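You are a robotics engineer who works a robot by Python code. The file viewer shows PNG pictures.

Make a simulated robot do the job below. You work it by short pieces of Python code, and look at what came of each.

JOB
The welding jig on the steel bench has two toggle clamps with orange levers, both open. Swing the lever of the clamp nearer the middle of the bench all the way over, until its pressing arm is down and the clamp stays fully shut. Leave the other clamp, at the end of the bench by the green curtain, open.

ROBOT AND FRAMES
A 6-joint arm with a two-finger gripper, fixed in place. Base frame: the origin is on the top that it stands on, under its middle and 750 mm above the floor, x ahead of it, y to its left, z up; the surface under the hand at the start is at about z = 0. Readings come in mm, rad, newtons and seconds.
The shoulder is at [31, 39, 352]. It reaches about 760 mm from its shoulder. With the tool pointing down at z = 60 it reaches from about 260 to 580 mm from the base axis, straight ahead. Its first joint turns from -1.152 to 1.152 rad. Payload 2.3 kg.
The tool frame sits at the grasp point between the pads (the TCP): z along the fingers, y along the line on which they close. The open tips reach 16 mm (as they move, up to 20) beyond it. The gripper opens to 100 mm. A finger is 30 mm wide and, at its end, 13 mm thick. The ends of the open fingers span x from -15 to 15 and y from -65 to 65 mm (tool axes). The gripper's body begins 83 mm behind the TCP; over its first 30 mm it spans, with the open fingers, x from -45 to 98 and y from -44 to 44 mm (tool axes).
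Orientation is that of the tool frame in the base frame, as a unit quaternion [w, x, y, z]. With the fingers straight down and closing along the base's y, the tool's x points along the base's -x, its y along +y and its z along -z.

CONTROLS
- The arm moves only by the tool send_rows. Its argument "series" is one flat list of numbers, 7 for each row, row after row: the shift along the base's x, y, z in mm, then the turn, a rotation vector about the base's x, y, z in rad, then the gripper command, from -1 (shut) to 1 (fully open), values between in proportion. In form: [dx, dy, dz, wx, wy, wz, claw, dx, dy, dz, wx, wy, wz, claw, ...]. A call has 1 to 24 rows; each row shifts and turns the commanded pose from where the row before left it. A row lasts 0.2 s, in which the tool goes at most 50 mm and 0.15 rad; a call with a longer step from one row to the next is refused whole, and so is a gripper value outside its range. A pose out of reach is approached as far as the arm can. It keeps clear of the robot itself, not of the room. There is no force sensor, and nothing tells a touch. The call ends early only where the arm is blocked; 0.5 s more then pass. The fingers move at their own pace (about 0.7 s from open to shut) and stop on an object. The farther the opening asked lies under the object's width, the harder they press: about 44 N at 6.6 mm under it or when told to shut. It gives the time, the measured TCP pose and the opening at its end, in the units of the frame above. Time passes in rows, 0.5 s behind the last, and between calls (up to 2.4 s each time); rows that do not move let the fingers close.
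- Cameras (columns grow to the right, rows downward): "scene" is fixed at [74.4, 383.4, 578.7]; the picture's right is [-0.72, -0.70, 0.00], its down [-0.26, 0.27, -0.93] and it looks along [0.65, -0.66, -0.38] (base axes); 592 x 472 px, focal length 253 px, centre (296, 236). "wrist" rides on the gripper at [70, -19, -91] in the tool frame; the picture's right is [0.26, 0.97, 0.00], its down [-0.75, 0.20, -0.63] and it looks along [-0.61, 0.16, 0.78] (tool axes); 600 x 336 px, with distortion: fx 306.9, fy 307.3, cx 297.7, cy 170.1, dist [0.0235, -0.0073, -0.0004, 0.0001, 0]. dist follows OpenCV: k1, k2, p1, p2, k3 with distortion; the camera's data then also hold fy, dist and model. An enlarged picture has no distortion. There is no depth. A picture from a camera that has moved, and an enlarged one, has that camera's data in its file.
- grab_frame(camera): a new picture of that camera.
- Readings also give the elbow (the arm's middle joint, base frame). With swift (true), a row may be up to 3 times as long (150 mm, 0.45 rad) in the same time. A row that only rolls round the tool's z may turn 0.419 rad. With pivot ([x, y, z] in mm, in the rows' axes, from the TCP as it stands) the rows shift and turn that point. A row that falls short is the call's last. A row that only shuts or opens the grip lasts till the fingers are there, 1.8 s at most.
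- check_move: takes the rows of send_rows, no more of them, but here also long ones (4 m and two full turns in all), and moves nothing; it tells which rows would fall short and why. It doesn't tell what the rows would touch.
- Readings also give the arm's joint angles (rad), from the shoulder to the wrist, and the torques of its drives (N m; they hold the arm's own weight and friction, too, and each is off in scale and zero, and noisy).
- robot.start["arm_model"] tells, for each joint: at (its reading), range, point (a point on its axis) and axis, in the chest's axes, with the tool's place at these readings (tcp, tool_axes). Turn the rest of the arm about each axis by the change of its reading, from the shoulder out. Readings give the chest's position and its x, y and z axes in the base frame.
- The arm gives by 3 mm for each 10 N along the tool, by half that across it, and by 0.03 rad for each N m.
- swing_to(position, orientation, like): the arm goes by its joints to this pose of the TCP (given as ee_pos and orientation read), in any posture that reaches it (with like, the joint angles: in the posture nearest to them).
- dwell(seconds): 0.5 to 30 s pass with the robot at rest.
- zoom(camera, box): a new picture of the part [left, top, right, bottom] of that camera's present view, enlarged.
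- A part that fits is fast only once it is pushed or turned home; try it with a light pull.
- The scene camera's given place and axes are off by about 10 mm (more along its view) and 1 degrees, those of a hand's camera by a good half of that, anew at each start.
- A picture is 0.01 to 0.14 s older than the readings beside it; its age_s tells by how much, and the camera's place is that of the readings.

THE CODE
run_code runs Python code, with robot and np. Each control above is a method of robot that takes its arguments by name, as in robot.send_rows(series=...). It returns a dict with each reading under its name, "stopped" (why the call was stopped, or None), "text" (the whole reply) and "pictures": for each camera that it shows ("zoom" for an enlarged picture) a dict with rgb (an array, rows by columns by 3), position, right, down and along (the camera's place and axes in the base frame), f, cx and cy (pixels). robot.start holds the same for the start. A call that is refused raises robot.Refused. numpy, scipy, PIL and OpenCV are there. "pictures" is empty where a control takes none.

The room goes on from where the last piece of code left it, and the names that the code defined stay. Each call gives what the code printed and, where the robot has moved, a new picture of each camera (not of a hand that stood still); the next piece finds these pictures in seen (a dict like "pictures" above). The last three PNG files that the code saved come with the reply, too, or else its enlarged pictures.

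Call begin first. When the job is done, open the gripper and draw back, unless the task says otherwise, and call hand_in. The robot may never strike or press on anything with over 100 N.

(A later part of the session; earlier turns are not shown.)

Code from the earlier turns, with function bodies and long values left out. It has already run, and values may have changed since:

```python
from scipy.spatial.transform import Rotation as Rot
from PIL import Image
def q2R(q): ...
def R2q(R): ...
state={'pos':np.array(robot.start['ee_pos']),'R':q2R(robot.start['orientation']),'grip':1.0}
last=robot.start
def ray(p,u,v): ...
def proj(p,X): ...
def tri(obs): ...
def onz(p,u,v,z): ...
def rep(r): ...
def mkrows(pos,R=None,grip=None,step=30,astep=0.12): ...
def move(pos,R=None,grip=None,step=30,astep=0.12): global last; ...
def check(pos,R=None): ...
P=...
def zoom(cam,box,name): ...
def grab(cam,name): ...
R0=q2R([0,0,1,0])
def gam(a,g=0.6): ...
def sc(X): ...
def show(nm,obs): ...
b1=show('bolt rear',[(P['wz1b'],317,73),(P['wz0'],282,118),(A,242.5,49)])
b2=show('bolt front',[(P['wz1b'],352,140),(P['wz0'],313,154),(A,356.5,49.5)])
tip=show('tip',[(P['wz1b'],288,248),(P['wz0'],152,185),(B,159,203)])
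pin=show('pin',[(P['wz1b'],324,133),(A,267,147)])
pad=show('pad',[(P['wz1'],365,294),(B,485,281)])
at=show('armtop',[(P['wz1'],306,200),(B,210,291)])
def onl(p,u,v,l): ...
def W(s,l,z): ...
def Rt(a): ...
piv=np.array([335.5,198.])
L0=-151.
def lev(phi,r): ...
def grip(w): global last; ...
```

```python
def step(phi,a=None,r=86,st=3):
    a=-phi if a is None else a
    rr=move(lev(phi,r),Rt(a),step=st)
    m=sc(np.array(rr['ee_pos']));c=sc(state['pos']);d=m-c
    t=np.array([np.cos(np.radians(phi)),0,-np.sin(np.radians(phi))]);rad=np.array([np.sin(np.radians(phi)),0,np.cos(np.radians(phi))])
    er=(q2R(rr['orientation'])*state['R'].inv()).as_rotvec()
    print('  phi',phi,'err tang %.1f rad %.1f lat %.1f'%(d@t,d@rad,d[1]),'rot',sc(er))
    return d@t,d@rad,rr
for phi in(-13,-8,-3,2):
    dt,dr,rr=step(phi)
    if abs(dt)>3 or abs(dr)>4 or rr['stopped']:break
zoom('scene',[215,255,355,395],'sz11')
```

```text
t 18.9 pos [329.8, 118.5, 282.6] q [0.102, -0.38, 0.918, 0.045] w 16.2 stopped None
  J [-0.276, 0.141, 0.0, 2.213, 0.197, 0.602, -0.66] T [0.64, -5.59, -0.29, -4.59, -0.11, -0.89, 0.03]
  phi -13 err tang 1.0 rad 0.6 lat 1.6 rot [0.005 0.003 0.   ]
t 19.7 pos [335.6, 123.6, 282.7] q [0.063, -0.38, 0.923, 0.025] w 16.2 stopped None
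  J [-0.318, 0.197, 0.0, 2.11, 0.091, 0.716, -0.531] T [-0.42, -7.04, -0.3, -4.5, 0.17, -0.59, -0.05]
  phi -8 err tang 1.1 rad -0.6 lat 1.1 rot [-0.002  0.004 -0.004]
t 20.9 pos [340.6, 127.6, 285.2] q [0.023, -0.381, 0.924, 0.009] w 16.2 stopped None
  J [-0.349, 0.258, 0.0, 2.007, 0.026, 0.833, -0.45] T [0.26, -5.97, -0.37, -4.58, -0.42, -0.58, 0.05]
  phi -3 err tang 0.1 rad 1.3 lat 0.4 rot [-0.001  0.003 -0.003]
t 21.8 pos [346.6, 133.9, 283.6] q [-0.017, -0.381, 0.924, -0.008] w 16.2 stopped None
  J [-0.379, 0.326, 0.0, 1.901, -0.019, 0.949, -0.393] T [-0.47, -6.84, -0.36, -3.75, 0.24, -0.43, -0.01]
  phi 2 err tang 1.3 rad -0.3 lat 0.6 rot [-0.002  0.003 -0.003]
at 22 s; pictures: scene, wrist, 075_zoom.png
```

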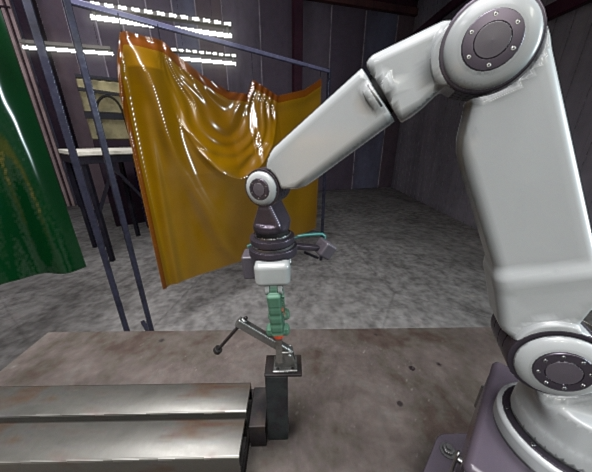

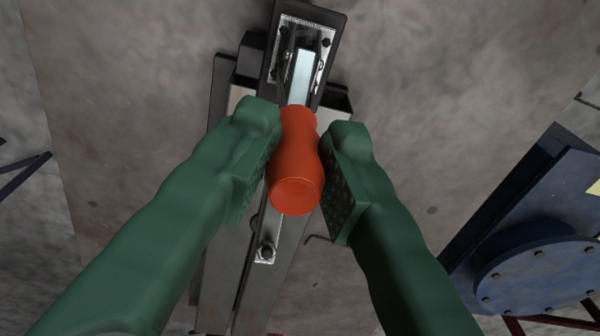

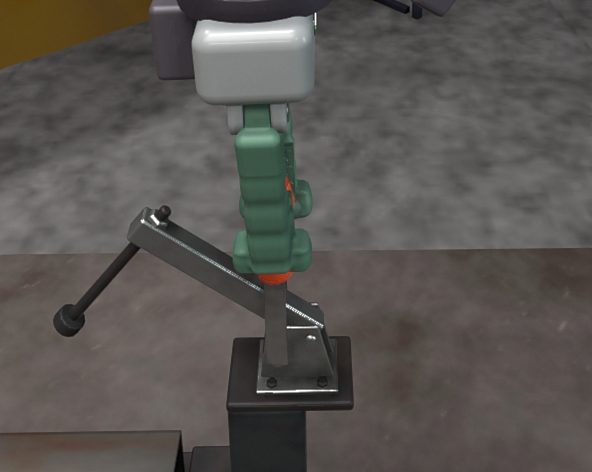

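```python
for phi in(7,12,17):
    dt,dr,rr=step(phi)
    if abs(dt)>3 or abs(dr)>4 or rr['stopped']:break
zoom('scene',[195,275,345,425],'sz12')
```

```text
t 22.7 pos [351.6, 138.7, 283.1] q [-0.057, -0.381, 0.923, -0.023] w 16.2 stopped None
  J [-0.403, 0.396, 0.0, 1.794, -0.052, 1.065, -0.351] T [-0.17, -6.78, -0.36, -2.99, -0.09, -0.39, 0.03]
  phi 7 err tang 0.7 rad -0.2 lat 0.5 rot [ 0.001  0.001 -0.003]
t 23.6 pos [356.5, 143.1, 283.9] q [-0.099, -0.378, 0.92, -0.041] w 16.2 stopped None
  J [-0.426, 0.478, 0.0, 1.676, -0.08, 1.189, -0.318] T [-0.34, -7.58, -0.32, -2.87, 0.1, -0.18, -0.01]
  phi 12 err tang -0.5 rad 1.7 lat 0.1 rot [-0.001  0.005 -0.006]
t 24.5 pos [361.6, 149.7, 282.2] q [-0.138, -0.376, 0.914, -0.057] w 16.2 stopped None
  J [-0.445, 0.559, 0.0, 1.562, -0.101, 1.306, -0.295] T [-0.5, -8.04, -0.4, -2.74, 0.06, -0.09, 0.03]
  phi 17 err tang 0.3 rad 2.1 lat 1.2 rot [-0.     0.003 -0.005]
at 25 s; pictures: scene, wrist, 080_zoom.png
```

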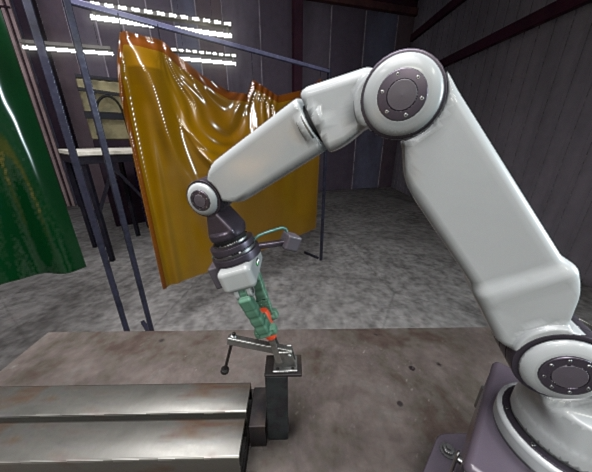

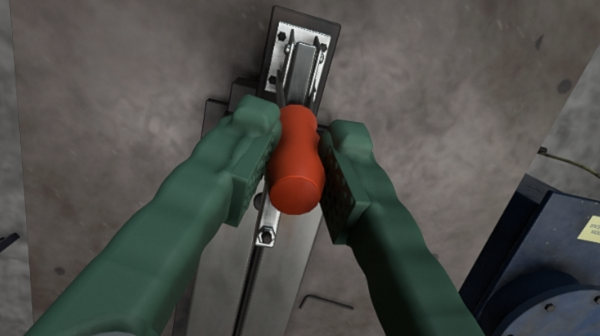

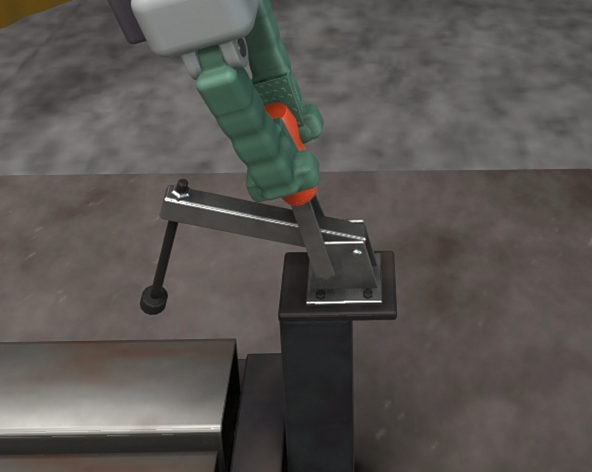

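```python
for phi in(21,25,29):
    dt,dr,rr=step(phi,r=87)
    if abs(dt)>3 or abs(dr)>4 or rr['stopped']:break
zoom('scene',[195,275,345,425],'sz13')
```

```text
t 25.5 pos [366.1, 153.6, 279.8] q [-0.171, -0.373, 0.909, -0.069] w 16.2 stopped None
  J [-0.459, 0.63, 0.0, 1.461, -0.115, 1.405, -0.281] T [0.36, -8.98, -0.33, -4.19, -0.52, -0.14, 0.04]
  phi 21 err tang 0.5 rad 0.8 lat 0.7 rot [ 0.002  0.004 -0.007]
t 26.5 pos [370.3, 158.3, 277.5] q [-0.199, -0.37, 0.904, -0.081] w 16.2 stopped None
  J [-0.469, 0.695, 0.0, 1.37, -0.127, 1.492, -0.272] T [0.68, -8.92, -0.35, -3.89, -0.72, 0.23, 0.04]
  phi 25 err tang 1.1 rad 1.2 lat 1.1 rot [ 0.001 -0.003 -0.009]
t 27.6 pos [374.2, 162.1, 275.1] q [-0.233, -0.37, 0.895, -0.094] w 16.2 stopped None
  J [-0.482, 0.775, 0.0, 1.257, -0.141, 1.599, -0.271] T [0.38, -9.61, -0.29, -3.64, -0.56, 0.11, 0.03]
  phi 29 err tang 0.9 rad 1.6 lat 1.0 rot [ 0.004  0.001 -0.002]
at 28 s; pictures: scene, wrist, 085_zoom.png
```

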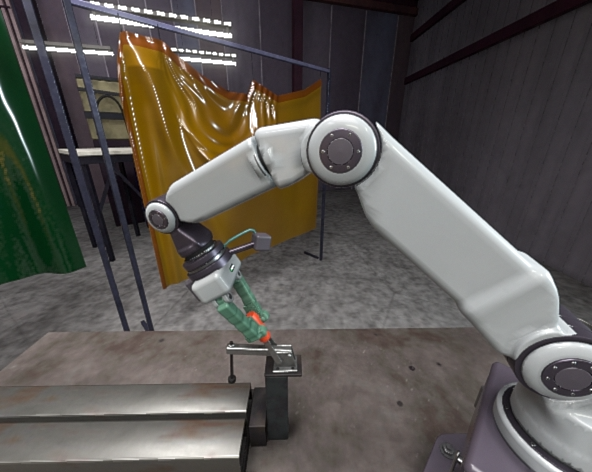

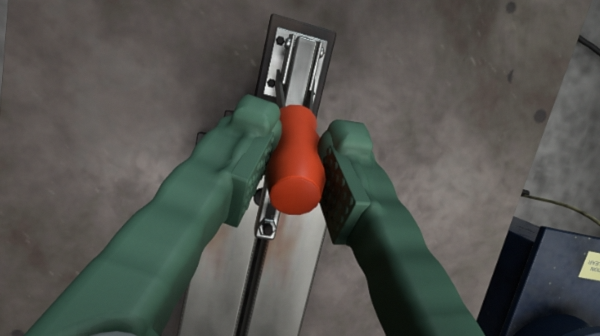

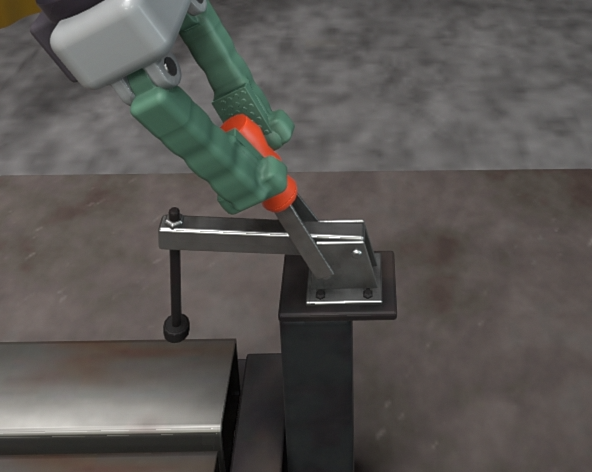

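```python
grip(5)
for phi in(32,35,38):
    dt,dr,rr=step(phi,r=87.5)
    if abs(dt)>2.5 or abs(dr)>4 or rr['stopped']:break
zoom('scene',[195,275,345,425],'sz14')
```

```text
t 28.1 pos [374.3, 162.2, 275.0] q [-0.233, -0.369, 0.895, -0.093] w 16.2 stopped None
  J [-0.482, 0.777, 0.0, 1.255, -0.141, 1.6, -0.269] T [0.45, -9.42, -0.37, -3.85, -0.54, 0.26, 0.02]
t 28.8 pos [377.5, 164.6, 272.5] q [-0.255, -0.367, 0.888, -0.103] w 16.2 stopped None
  J [-0.49, 0.833, 0.0, 1.175, -0.152, 1.674, -0.267] T [1.02, -10.51, -0.29, -3.47, -0.64, 0.08, -0.02]
  phi 32 err tang 1.1 rad 1.0 lat 0.5 rot [ 0.004 -0.001 -0.003]
t 29.5 pos [379.5, 167.5, 271.4] q [-0.28, -0.364, 0.881, -0.114] w 16.2 stopped None
  J [-0.497, 0.899, 0.0, 1.079, -0.162, 1.759, -0.265] T [1.12, -10.0, -0.37, -3.17, -0.75, -0.2, 0.02]
  phi 35 err tang -0.1 rad 2.0 lat 1.1 rot [ 0.003  0.003 -0.003]
t 30.3 pos [383.0, 171.0, 267.4] q [-0.302, -0.36, 0.874, -0.123] w 16.2 stopped None
  J [-0.503, 0.956, 0.0, 0.993, -0.173, 1.833, -0.267] T [0.82, -10.21, -0.34, -3.37, -0.76, 0.23, 0.01]
  phi 38 err tang 1.6 rad 1.8 lat 1.1 rot [ 0.002  0.001 -0.005]
at 30 s; pictures: scene, wrist, 091_zoom.png
```

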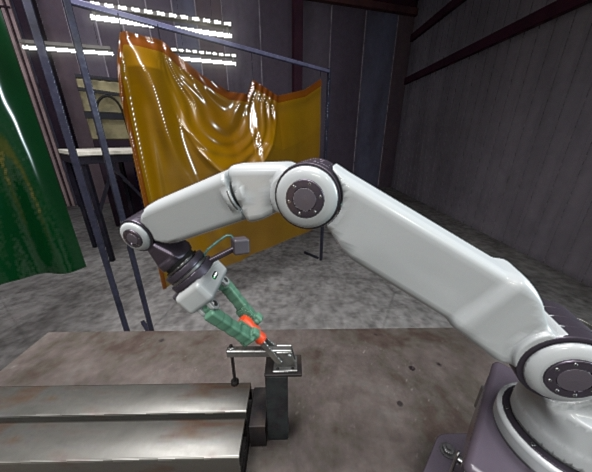

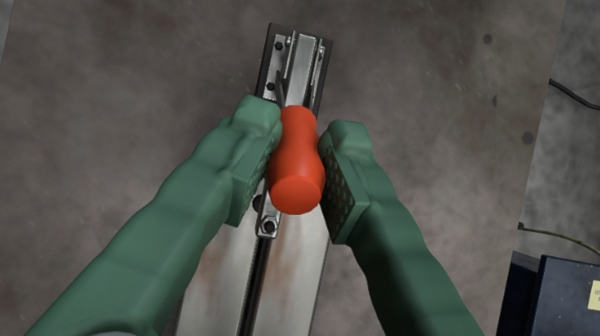

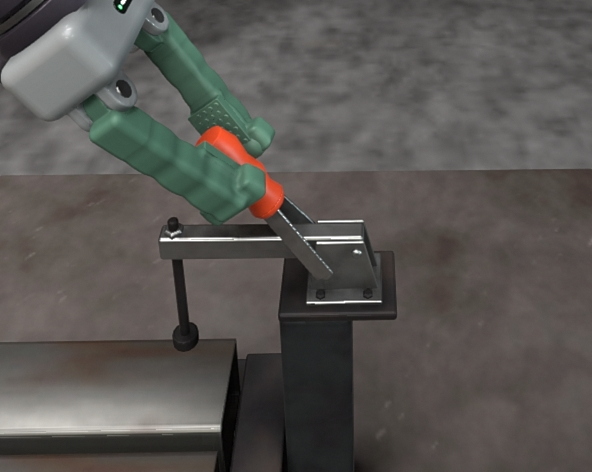

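```python
for phi in(41,44):
    dt,dr,rr=step(phi,a=-39,r=88)
    if abs(dt)>2.5 or abs(dr)>4 or rr['stopped']:break
zoom('scene',[195,275,345,425],'sz15')
```

```text
t 31.0 pos [385.4, 172.5, 265.4] q [-0.313, -0.358, 0.871, -0.126] w 16.2 stopped None
  J [-0.506, 1.0, 0.0, 0.929, -0.178, 1.88, -0.271] T [0.71, -9.57, -0.24, -3.79, -0.56, -0.11, 0.03]
  phi 41 err tang 0.3 rad 1.6 lat 0.5 rot [ 0.005  0.007 -0.007]
t 31.6 pos [387.2, 174.4, 262.5] q [-0.313, -0.358, 0.871, -0.126] w 16.2 stopped None
  J [-0.508, 1.021, 0.0, 0.897, -0.176, 1.89, -0.269] T [-0.43, -9.84, -0.36, -3.34, 0.04, -0.08, 0.02]
  phi 44 err tang -0.5 rad 1.2 lat 0.5 rot [ 0.005  0.007 -0.007]
at 32 s; pictures: scene, wrist, 095_zoom.png
```

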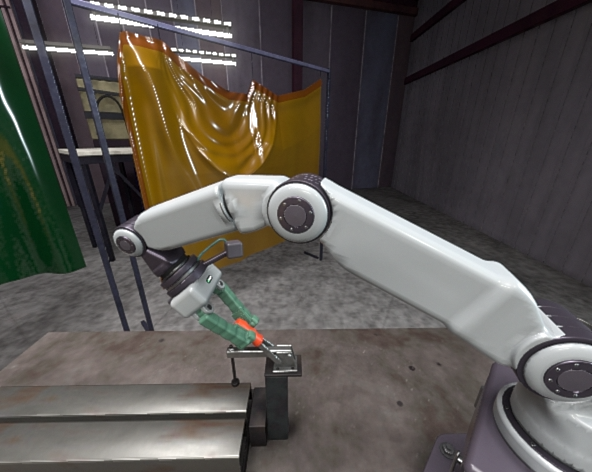

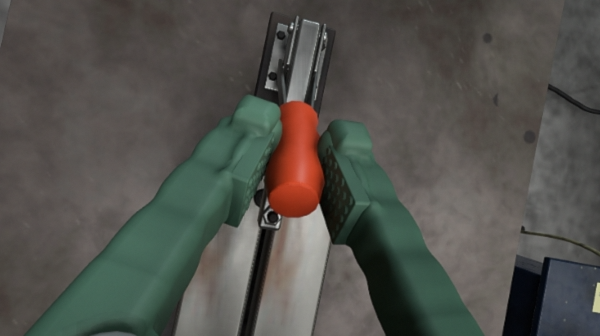

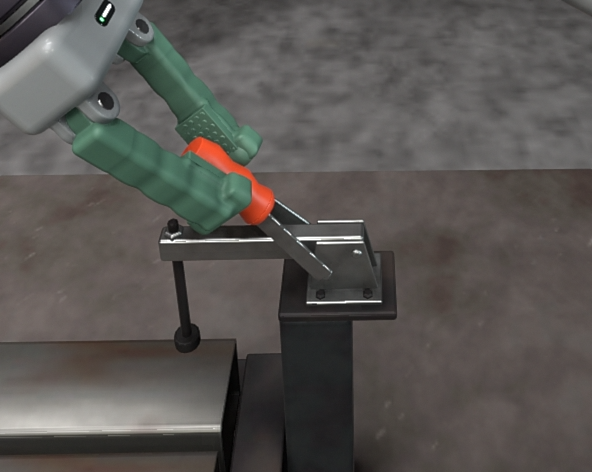

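```python
def step2(phi,a=-39,rc=76,off=12,st=2):
    R=Rt(a);tz=R.as_matrix()[:,2]
    rr=move(lev(phi,rc)-off*tz,R,step=st)
    m=sc(np.array(rr['ee_pos']));c=sc(state['pos']);d=m-c
    t=np.array([np.cos(np.radians(phi)),0,-np.sin(np.radians(phi))]);rad=np.array([np.sin(np.radians(phi)),0,np.cos(np.radians(phi))])
    er=(q2R(rr['orientation'])*state['R'].inv()).as_rotvec()
    print('  phi',phi,'err tang %.1f rad %.1f lat %.1f'%(d@t,d@rad,d[1]),'rot',sc(er))
    return d@t,d@rad,rr
for phi in(47.5,50.5,53.5):
    dt,dr,rr=step2(phi,rc=76.5)
    if abs(dt)>2.5 or abs(dr)>4 or rr['stopped']:break
zoom('scene',[195,275,345,425],'sz16')
```

```text
t 32.2 pos [387.0, 175.3, 260.8] q [-0.313, -0.358, 0.871, -0.126] w 16.2 stopped None
  J [-0.508, 1.026, 0.0, 0.888, -0.176, 1.894, -0.269] T [-0.24, -6.91, -0.34, -4.53, -0.12, -2.3, 0.02]
  phi 47.5 err tang -2.6 rad -0.2 lat 1.3 rot [ 0.005  0.007 -0.007]
at 32 s; pictures: scene, wrist, 098_zoom.png
```

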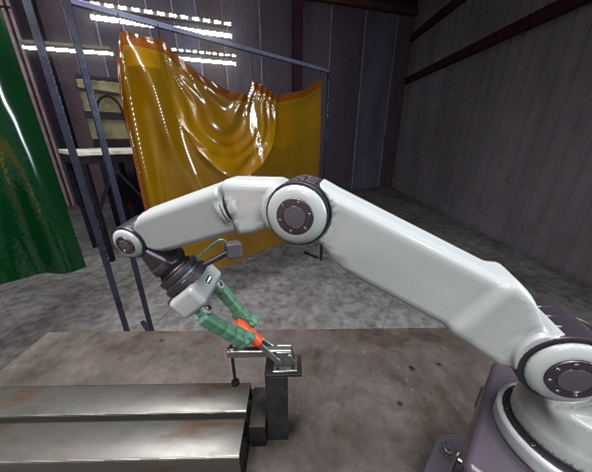

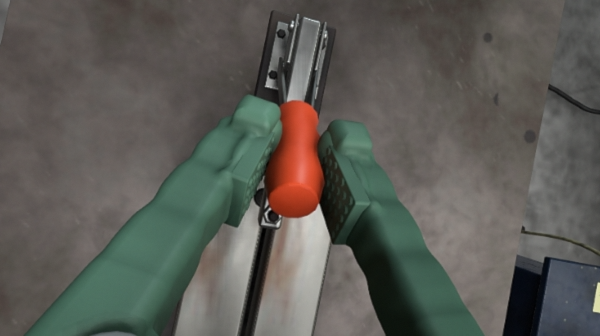

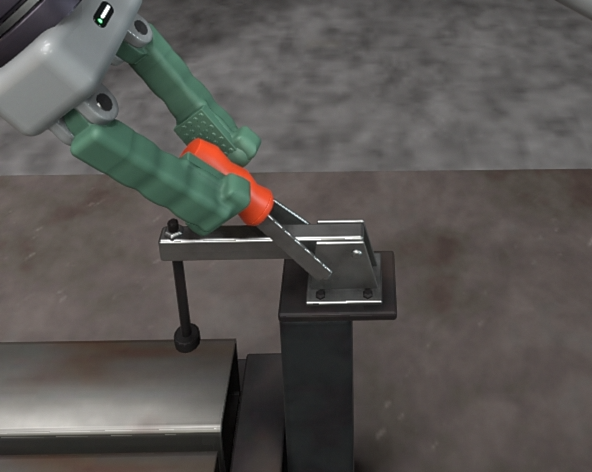

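```python
for phi in(49,50.5,52,53.5):
    dt,dr,rr=step2(phi,rc=76.5)
    F=-(rr['joint torques'][5]+0.05)/0.225;print('  F~%.0f N'%F)
    if F>27 or abs(dr)>4 or rr['stopped']:break
zoom('scene',[195,275,345,425],'sz17')
```

```text
t 32.9 pos [387.1, 175.3, 260.8] q [-0.317, -0.357, 0.869, -0.127] w 16.2 stopped None
  J [-0.51, 1.035, 0.0, 0.874, -0.178, 1.906, -0.271] T [-1.01, -6.55, -0.36, -5.69, 0.14, -4.05, 0.03]
  phi 49 err tang -4.5 rad -0.2 lat 1.2 rot [ 0.006  0.017 -0.008]
  F~18 N
t 33.3 pos [387.1, 175.4, 260.7] q [-0.318, -0.358, 0.869, -0.129] w 16.2 stopped None
  J [-0.51, 1.038, 0.0, 0.869, -0.18, 1.911, -0.271] T [-2.19, -5.77, -0.33, -5.91, 0.88, -4.66, 0.08]
  phi 50.5 err tang -6.4 rad -0.3 lat 1.3 rot [ 0.004  0.019 -0.005]
  F~20 N
t 33.9 pos [387.2, 175.4, 260.7] q [-0.319, -0.357, 0.868, -0.129] w 16.2 stopped None
  J [-0.51, 1.044, 0.0, 0.862, -0.18, 1.918, -0.271] T [-2.58, -3.7, -0.4, -6.11, 1.15, -6.06, 0.09]
  phi 52 err tang -8.3 rad -0.5 lat 1.2 rot [ 0.004  0.022 -0.006]
  F~27 N
t 34.5 pos [387.2, 175.4, 260.7] q [-0.321, -0.357, 0.868, -0.13] w 16.2 stopped None
  J [-0.51, 1.049, 0.0, 0.853, -0.182, 1.927, -0.272] T [-2.88, -2.18, -0.34, -6.31, 1.41, -7.36, 0.1]
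  phi 53.5 err tang -10.3 rad -0.7 lat 1.2 rot [ 0.004  0.026 -0.006]
  F~32 N
at 35 s; pictures: scene, wrist, 104_zoom.png
```

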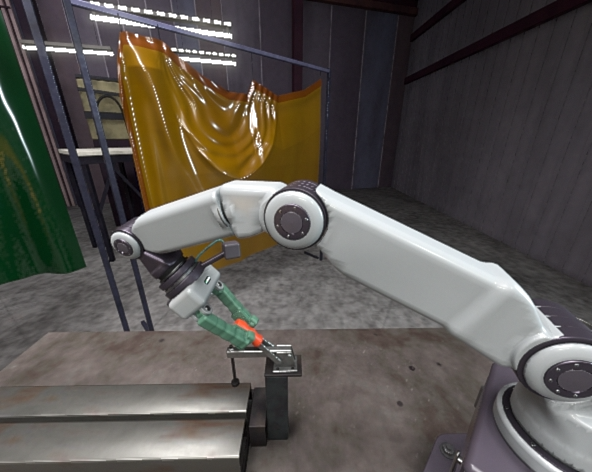

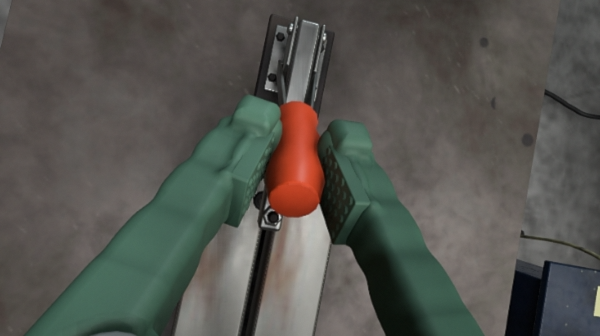

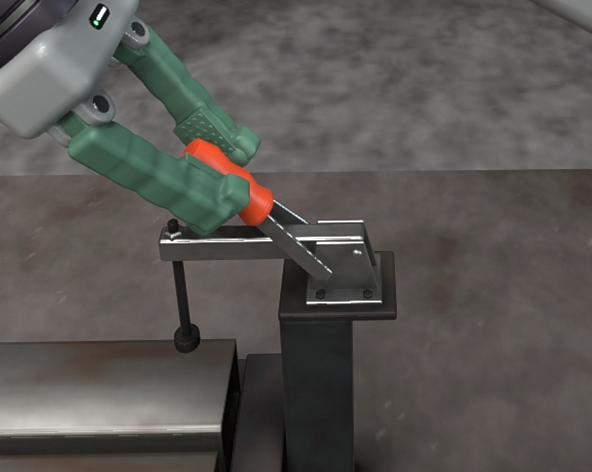

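```python
am=robot.start['arm_model']
def fk(J):
    pts=[np.array(p,float) for p in am['point']];ax=[np.array(a,float) for a in am['axis']];tcp=np.array(am['tcp'],float)
    for i in range(7):
        if np.linalg.norm(ax[i])<.5: continue
        R=Rot.from_rotvec(ax[i]*(J[i]-am['at'][i]))
        for k in range(i+1,7): pts[k]=pts[i]+R.apply(pts[k]-pts[i]);ax[k]=R.apply(ax[k])
        tcp=pts[i]+R.apply(tcp-pts[i])
    return pts,ax,tcp
def force(J,dT,off=12):
    pts,ax,tcp=fk(J);c=tcp+off*state['R'].as_matrix()[:,2]
    M=np.array([np.cross(ax[i],(c-pts[i])/1000) for i in range(7)]);F,res,_,_=np.linalg.lstsq(M,dT,rcond=None)
    return sc(F),M@F-dT
Tload=np.array(last['joint torques']);Jl=last['joint angles']
for phi in (50,47,45.3): dt,dr,rr=step2(phi,rc=76.5)
print(force(Jl,Tload-np.array(rr['joint torques'])))
zoom('scene',[195,275,345,425],'sz18')
# refine scene camera on known clamp points
from scipy.optimize import least_squares
def adj(p,x):
    R=Rot.from_rotvec(x[3:]);q=dict(p);q['position']=p['position']+x[:3]
    for k in('right','down','along'):q[k]=R.apply(p[k])
    return q
obs=[(tip,375,131),(b1,333,393),(b2,262,394),(pad,114,79),(at,330,68),(pin,316,330)]
xs=least_squares(lambda x:np.r_[np.concatenate([proj(adj(P['sz1'],x),X)-[u,v] for X,u,v in obs])/2,x[:3]/10,x[3:]/0.02],np.zeros(6));print(xs.x,xs.fun)
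pc=np.array([319.8,211.5])
for nm,u,v,tu,tv in[('sz9',105,184,318,222),('sz10',81,200,308,220),('sz11',69,320,None,None),('sz12',154,299,None,None),('sz13',176,327,None,None),('sz14',185,336,None,None),('sz15',187,338,None,None),('sz16',187,338,None,None)]:
    X=sc(onl(adj(P[nm],xs.x),u,v,L0));d=X[[0,2]]-pc;print(nm,X,np.linalg.norm(d),np.degrees(np.arctan2(d[1],d[0])))
```

```text
t 35.4 pos [387.2, 175.4, 260.7] q [-0.319, -0.357, 0.869, -0.128] w 16.2 stopped None
  J [-0.51, 1.04, 0.0, 0.866, -0.18, 1.915, -0.271] T [-0.69, -6.31, -0.38, -4.9, 0.3, -4.11, 0.02]
  phi 50 err tang -5.7 rad -0.2 lat 1.2 rot [ 0.005  0.021 -0.008]
t 36.1 pos [387.1, 175.3, 260.8] q [-0.316, -0.357, 0.87, -0.126] w 16.2 stopped None
  J [-0.508, 1.031, 0.0, 0.88, -0.176, 1.901, -0.271] T [-0.04, -9.11, -0.33, -4.07, -0.16, -1.73, 0.01]
  phi 47 err tang -1.9 rad -0.1 lat 1.2 rot [ 0.006  0.013 -0.009]
t 36.6 pos [387.1, 175.3, 260.8] q [-0.313, -0.358, 0.871, -0.125] w 16.2 stopped None
  J [-0.508, 1.023, 0.0, 0.892, -0.175, 1.89, -0.269] T [0.51, -9.56, -0.4, -3.25, -0.48, -0.05, 0.0]
  phi 45.3 err tang 0.4 rad -0.1 lat 1.2 rot [ 0.006  0.007 -0.008]
(array([ 23.992,  -0.527, -25.83 ]), array([-0.009, -0.207, -0.06 ,  0.332,  0.003, -0.309, -0.103]))
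[ 12.323 -22.523 -18.475  -0.013  -0.015  -0.012] [-0.829 -0.367 -0.333 -0.53   0.05  -0.444  0.551  0.114  0.294  0.391  0.288  0.865  1.232 -2.252 -1.848 -0.649 -0.756 -0.595]
sz9 [ 387.71 -151.    315.97] 124.60274028775066 56.97448626261859
sz10 [ 397.999 -151.     308.411] 124.52665063144246 51.09933929006827
sz11 [ 444.594 -151.     217.484] 124.93721504966166 2.745132017338633
sz12 [ 436.895 -151.     170.297] 124.13240048053662 -19.385669138318327
sz13 [ 426.368 -151.     147.969] 124.06837003157254 -30.801246967664476
sz14 [ 421.779 -151.     140.583] 124.21295406739436 -34.815246472866335
sz15 [ 420.757 -151.     138.94 ] 124.32720068040244 -35.70589564706746
sz16 [ 420.738 -151.     138.966] 124.29661097338567 -35.70106000983071
at 37 s; pictures: scene, wrist, 109_zoom.png
```

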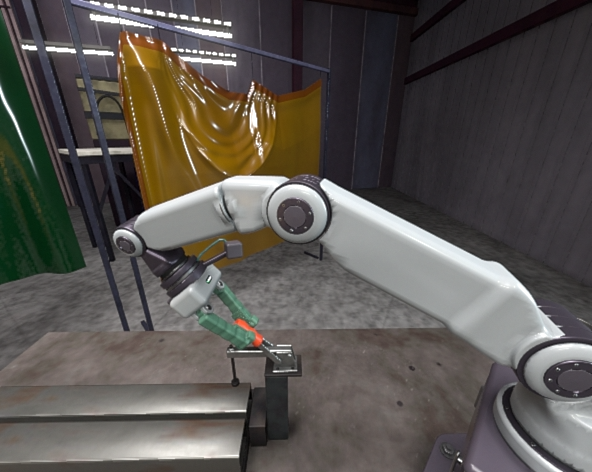

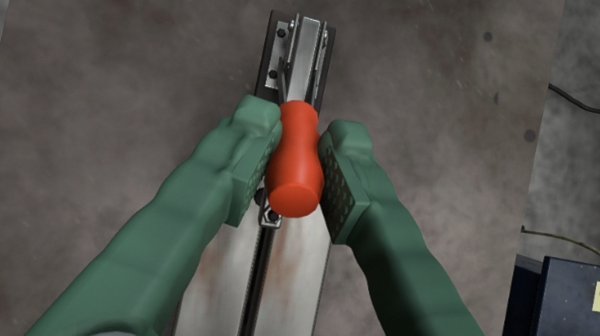

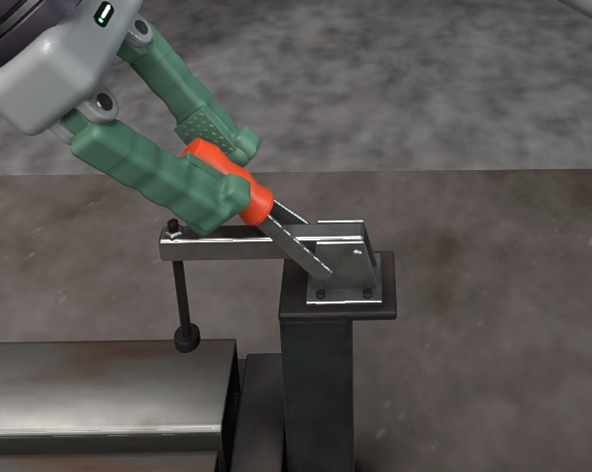

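```python
T0=np.array(last['joint torques'])
def phim(rr):
    c=sc(np.array(rr['ee_pos'])+12*q2R(rr['orientation']).as_matrix()[:,2]);return np.degrees(np.arctan2(c[0]-piv[0],c[2]-piv[1]))
p0=phim(last);print(p0)
for phi in (44.3,43.3,42.3):
    dt,dr,rr=step2(phi,rc=76.5)
    print('   measured phi %.2f'%phim(rr),'F',force(rr['joint angles'],np.array(rr['joint torques'])-T0)[0])
    if phim(rr)<p0-1.5:break
```

```text
45.550366789227
t 37.1 pos [386.7, 174.9, 261.3] q [-0.309, -0.358, 0.872, -0.123] w 16.2 stopped None
  J [-0.508, 1.012, 0.0, 0.909, -0.173, 1.874, -0.269] T [1.23, -9.77, -0.4, -2.1, -0.66, 0.82, 0.0]
  phi 44.3 err tang 1.0 rad -0.1 lat 1.2 rot [ 0.007 -0.002 -0.009]
   measured phi 45.07 F [-4.943  0.133  1.527]
t 37.5 pos [387.0, 174.7, 262.4] q [-0.307, -0.36, 0.872, -0.123] w 16.2 stopped None
  J [-0.506, 1.007, 0.0, 0.918, -0.173, 1.869, -0.269] T [1.02, -10.84, -0.32, -2.41, -0.82, 1.11, 0.0]
  phi 43.3 err tang 1.6 rad 0.7 lat 0.9 rot [ 0.007 -0.006 -0.005]
   measured phi 44.56 F [-4.534  0.356  4.32 ]
t 38.0 pos [386.7, 174.4, 262.8] q [-0.307, -0.36, 0.872, -0.123] w 16.2 stopped None
  J [-0.506, 1.004, 0.0, 0.922, -0.173, 1.869, -0.269] T [1.03, -10.74, -0.35, -2.37, -0.82, 1.11, -0.01]
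  phi 42.3 err tang 2.4 rad 0.7 lat 0.9 rot [ 0.007 -0.006 -0.005]
   measured phi 44.13 F [-4.648  0.367  4.096]
at 38 s; pictures: scene, wrist
```

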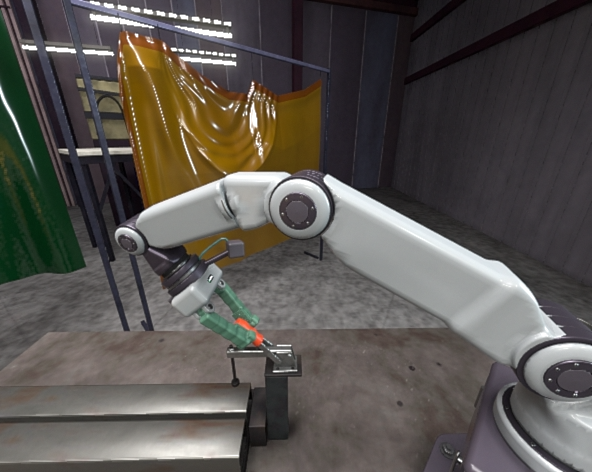

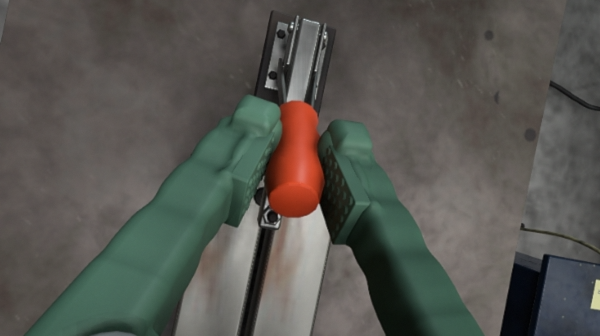

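```python
for phi in (45,47.5,49,46.5):
    dt,dr,rr=step2(phi,rc=76.5)
    print('   measured phi %.2f'%phim(rr),'F',force(rr['joint angles'],np.array(rr['joint torques'])-T0)[0])
zoom('scene',[225,305,305,385],'sz19')
grip(50)
rep(robot.dwell(seconds=2))
zoom('scene',[225,305,305,385],'sz20')
```

```text
t 38.6 pos [387.3, 175.1, 261.9] q [-0.313, -0.358, 0.871, -0.125] w 16.2 stopped None
  J [-0.508, 1.021, 0.0, 0.895, -0.176, 1.888, -0.271] T [0.35, -9.9, -0.31, -3.83, -0.52, 0.04, 0.03]
  phi 45 err tang 0.0 rad 0.7 lat 1.0 rot [ 0.006  0.007 -0.008]
   measured phi 44.97 F [ 1.288 -0.124  0.926]
t 39.2 pos [387.2, 175.7, 262.3] q [-0.313, -0.358, 0.87, -0.126] w 16.2 stopped None
  J [-0.508, 1.026, 0.0, 0.888, -0.176, 1.894, -0.271] T [-0.19, -8.28, -0.39, -4.8, -0.2, -1.81, 0.04]
  phi 47.5 err tang -3.4 rad 1.2 lat 1.4 rot [ 0.005  0.008 -0.006]
   measured phi 44.93 F [ 7.61  -1.128 -5.048]
t 39.8 pos [387.2, 175.7, 262.3] q [-0.315, -0.358, 0.87, -0.127] w 16.2 stopped None
  J [-0.508, 1.031, 0.0, 0.881, -0.176, 1.901, -0.271] T [-0.56, -6.04, -0.35, -4.89, 0.07, -3.26, 0.06]
  phi 49 err tang -5.4 rad 1.1 lat 1.4 rot [ 0.005  0.012 -0.006]
   measured phi 44.89 F [ 10.793  -1.46  -11.908]
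t 40.5 pos [387.2, 175.7, 262.3] q [-0.313, -0.358, 0.871, -0.126] w 16.2 stopped None
  J [-0.508, 1.026, 0.0, 0.888, -0.176, 1.894, -0.271] T [-0.81, -9.81, -0.37, -3.5, 0.17, -0.41, 0.07]
  phi 46.5 err tang -2.0 rad 1.2 lat 1.4 rot [ 0.005  0.007 -0.007]
   measured phi 44.94 F [2.372 2.494 0.029]
t 41.0 pos [388.7, 175.4, 260.9] q [-0.307, -0.358, 0.872, -0.128] w 49.1 stopped None
  J [-0.511, 1.023, 0.0, 0.897, -0.178, 1.88, -0.264] T [-0.64, -10.97, -0.36, -2.96, -0.16, 0.53, 0.1]
t 43.0 pos [388.6, 175.3, 261.2] q [-0.307, -0.358, 0.872, -0.129] w 49.8 stopped None
  J [-0.511, 1.021, 0.0, 0.899, -0.178, 1.88, -0.264] T [-0.43, -10.62, -0.33, -3.23, -0.09, 0.64, 0.04]
at 43 s; pictures: scene, wrist, 119_zoom.png, 122_zoom.png
```

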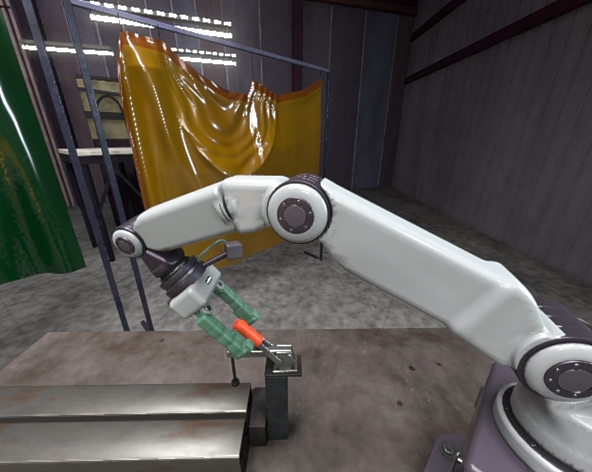

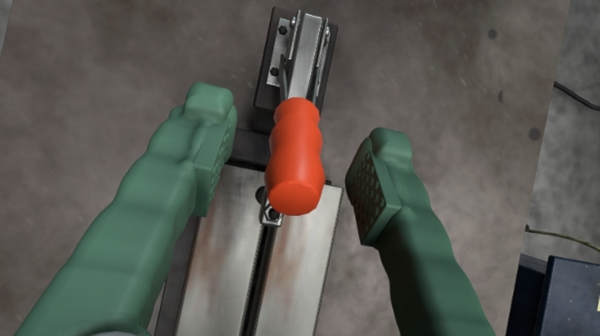

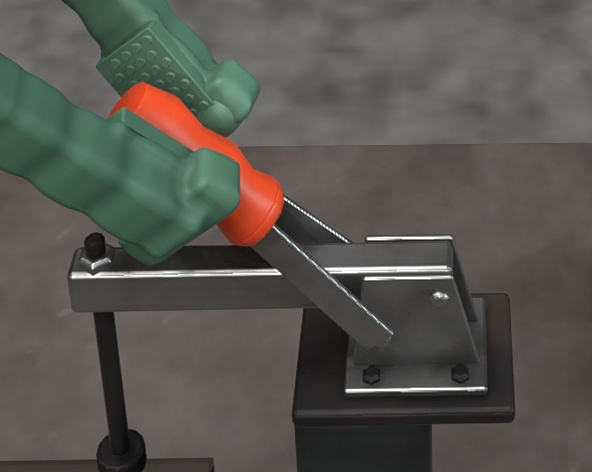

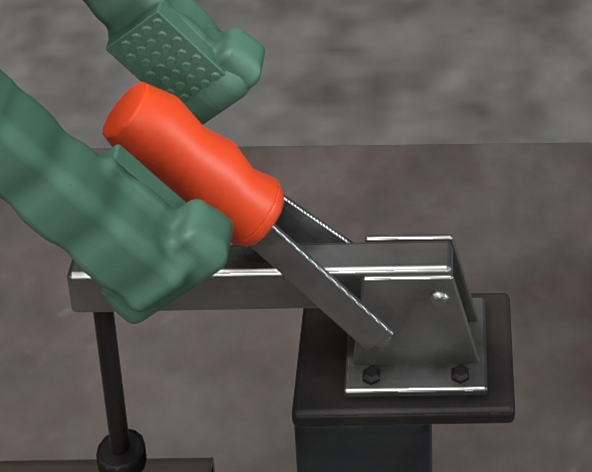

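```python
tz=state['R'].as_matrix()[:,2]
p=state['pos']-45*tz+np.array([0,0,15.])
check(p,Rt(-33))
move(p,Rt(-33),step=12)
move(W(400,L0,390),Rt(-10),grip=1.0,step=20)
zoom('scene',[195,275,345,425],'sz21')
box=(150,110,420,340)
ims=[Image.fromarray(gam(P[k]['rgb'],0.7)).crop(box).resize((675,575),Image.LANCZOS) for k in('sz17','sz21')]
o=Image.new('RGB',(1350,575));o.paste(ims[0],(0,0));o.paste(ims[1],(675,0));o.save('cmp.png')
Image.blend(ims[0],ims[1],.5).save('blend.png')
```

```text
would fall short: row 1 (row 1: joint 5 at its end (1 is at the shoulder); short by 9.0 mm and 0.017 rad; no clear posture reaches the last pose from here; it does with the tool turned by [0.192, -0.192, 0.0] rad about the base axes)
t 44.3 pos [405.7, 192.6, 303.0] q [-0.269, -0.367, 0.883, -0.111] w 49.8 stopped None
  J [-0.515, 1.03, 0.0, 0.661, -0.166, 2.021, -0.3] T [-0.55, -10.38, -0.33, -3.24, -0.13, 0.56, 0.03]
t 45.8 pos [386.3, 172.0, 383.1] q [-0.085, -0.381, 0.92, -0.035] w 100.2 stopped None
  J [-0.45, 0.499, 0.0, 1.213, -0.059, 1.604, -0.332] T [-0.86, -7.96, -0.33, -4.03, -0.02, 0.25, 0.09]
at 46 s; pictures: scene, wrist, cmp.png, blend.png
```

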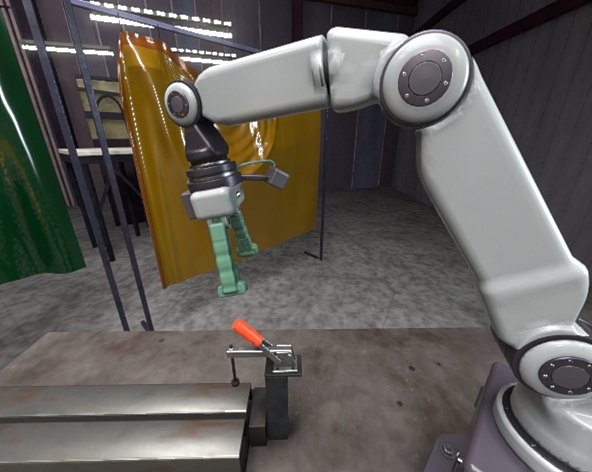

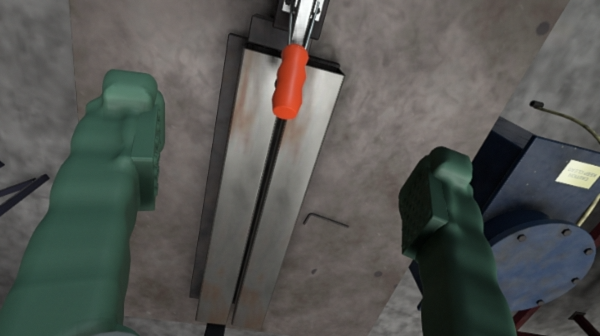

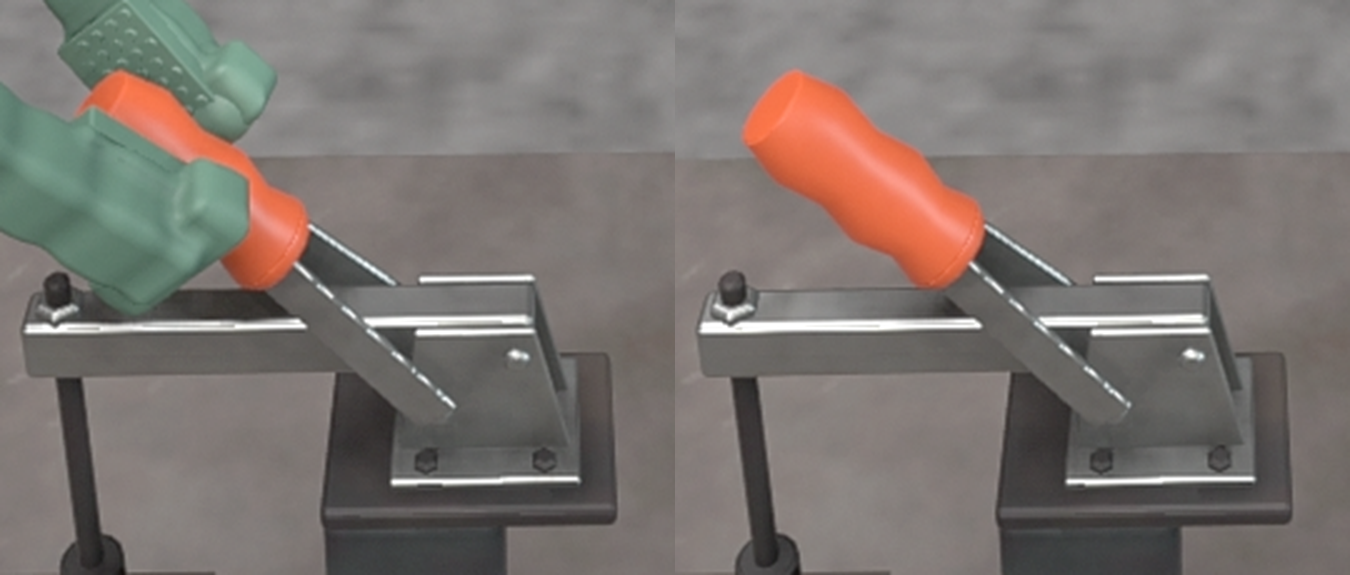

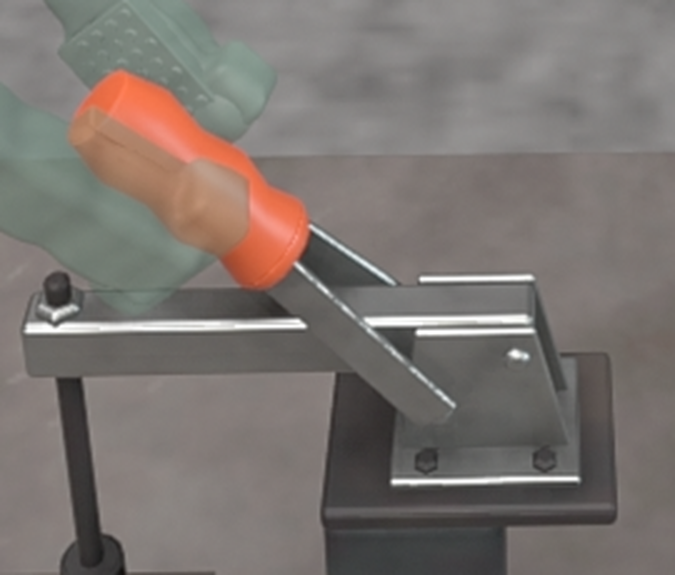

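```python
state.update(pos=np.array(last['ee_pos']),R=q2R(last['orientation']))
move([300,170,440],R0)
zoom('wrist',[150,0,450,200],'wz22')
move([220,277,460],R0)
rep(robot.dwell(seconds=5))
zoom('wrist',[300,240,410,336],'wz23far');zoom('wrist',[100,20,320,200],'wz23')
print(sc(tri([(P['w0'],255,60),(P['w2'],362,62),(P['w3'],343,53)])[0]))
```

```text
t 47.6 pos [299.7, 170.9, 438.6] q [0.0, 0.003, 1.0, 0.003] w 100.2 stopped None
  J [-0.515, 0.079, 0.0, 1.576, 0.005, 1.485, 0.52] T [-0.48, -4.81, -0.32, -4.22, 0.19, 0.04, 0.0]
t 49.1 pos [220.7, 277.8, 458.2] q [-0.001, 0.002, 1.0, 0.001] w 100.2 stopped None
  J [-0.899, 0.122, 0.0, 1.443, 0.002, 1.574, 0.902] T [-1.11, -5.11, -0.37, -4.12, 0.02, -0.03, 0.11]
t 54.1 pos [220.7, 277.9, 458.2] q [0.0, 0.002, 1.0, 0.0] w 100.2 stopped None
  J [-0.901, 0.124, 0.0, 1.443, 0.0, 1.576, 0.904] T [-0.47, -5.52, -0.38, -3.95, 0.1, -0.05, 0.04]
[370.683 -76.73  171.852]
at 54 s; pictures: scene, wrist, 130_zoom.png, 133_zoom.png, 134_zoom.png
```

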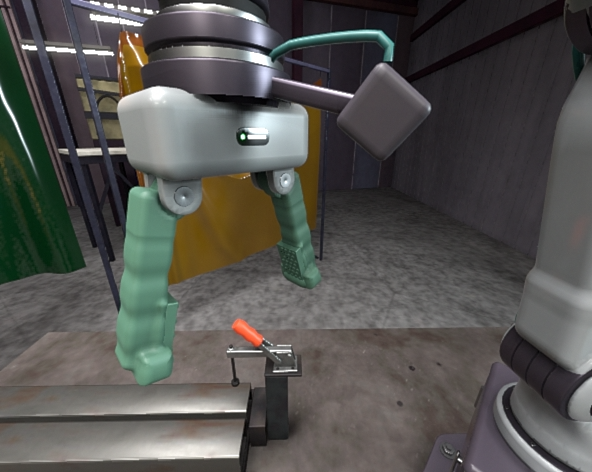

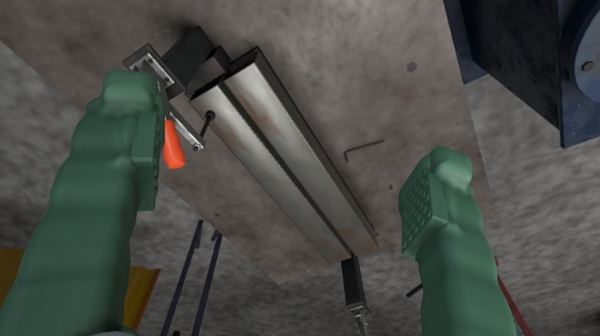

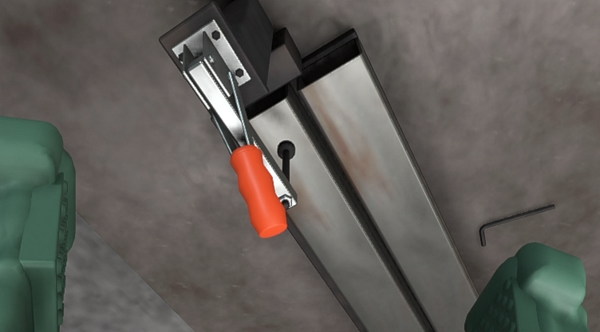

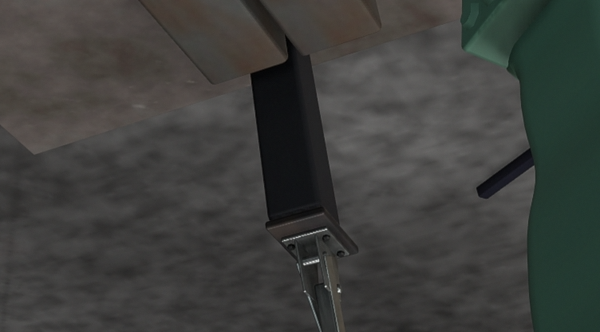

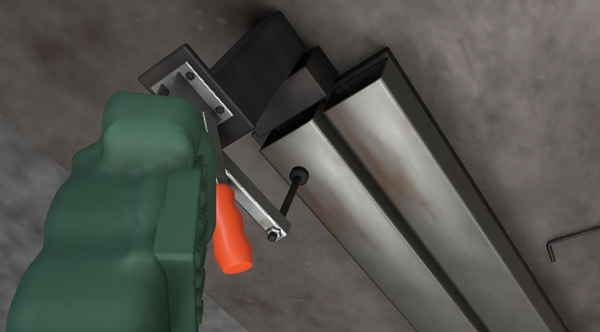

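```python
a,b=P['wz22'],P['wz23']
show('tube top corner',[(a,361,55),(b,382,78)]);show('tube inner corner',[(a,297,92),(b,326,112)])
show('pad',[(a,286,150),(b,299,175)]);show('nut',[(a,287,202),(b,273,234)]);t2=show('tip',[(a,272,230),(b,236,267)])
d=sc(t2)[[0,2]]-piv;print(np.degrees(np.arctan2(d[0],d[1])))
```

```text
tube top corner [336.851 239.346  61.001] slz [407.433 -68.946  61.001] [1.02 1.02]
tube inner corner [384.748 194.711  50.32 ] slz [ 409.739 -134.376   50.32 ] [1.124 1.124]
pad [405.168 190.095 133.936] slz [ 420.915 -152.08   133.936] [1.205 1.205]
nut [402.42  191.006 221.933] slz [ 419.616 -149.492  221.933] [1.137 1.137]
tip [395.381 180.457 271.168] slz [ 407.179 -151.974  271.168] [1.037 1.037]
44.41119842173891
at 54 s; pictures: none, as the robot has not moved
```

Request:
hand_in()

```text
Handed in.
```

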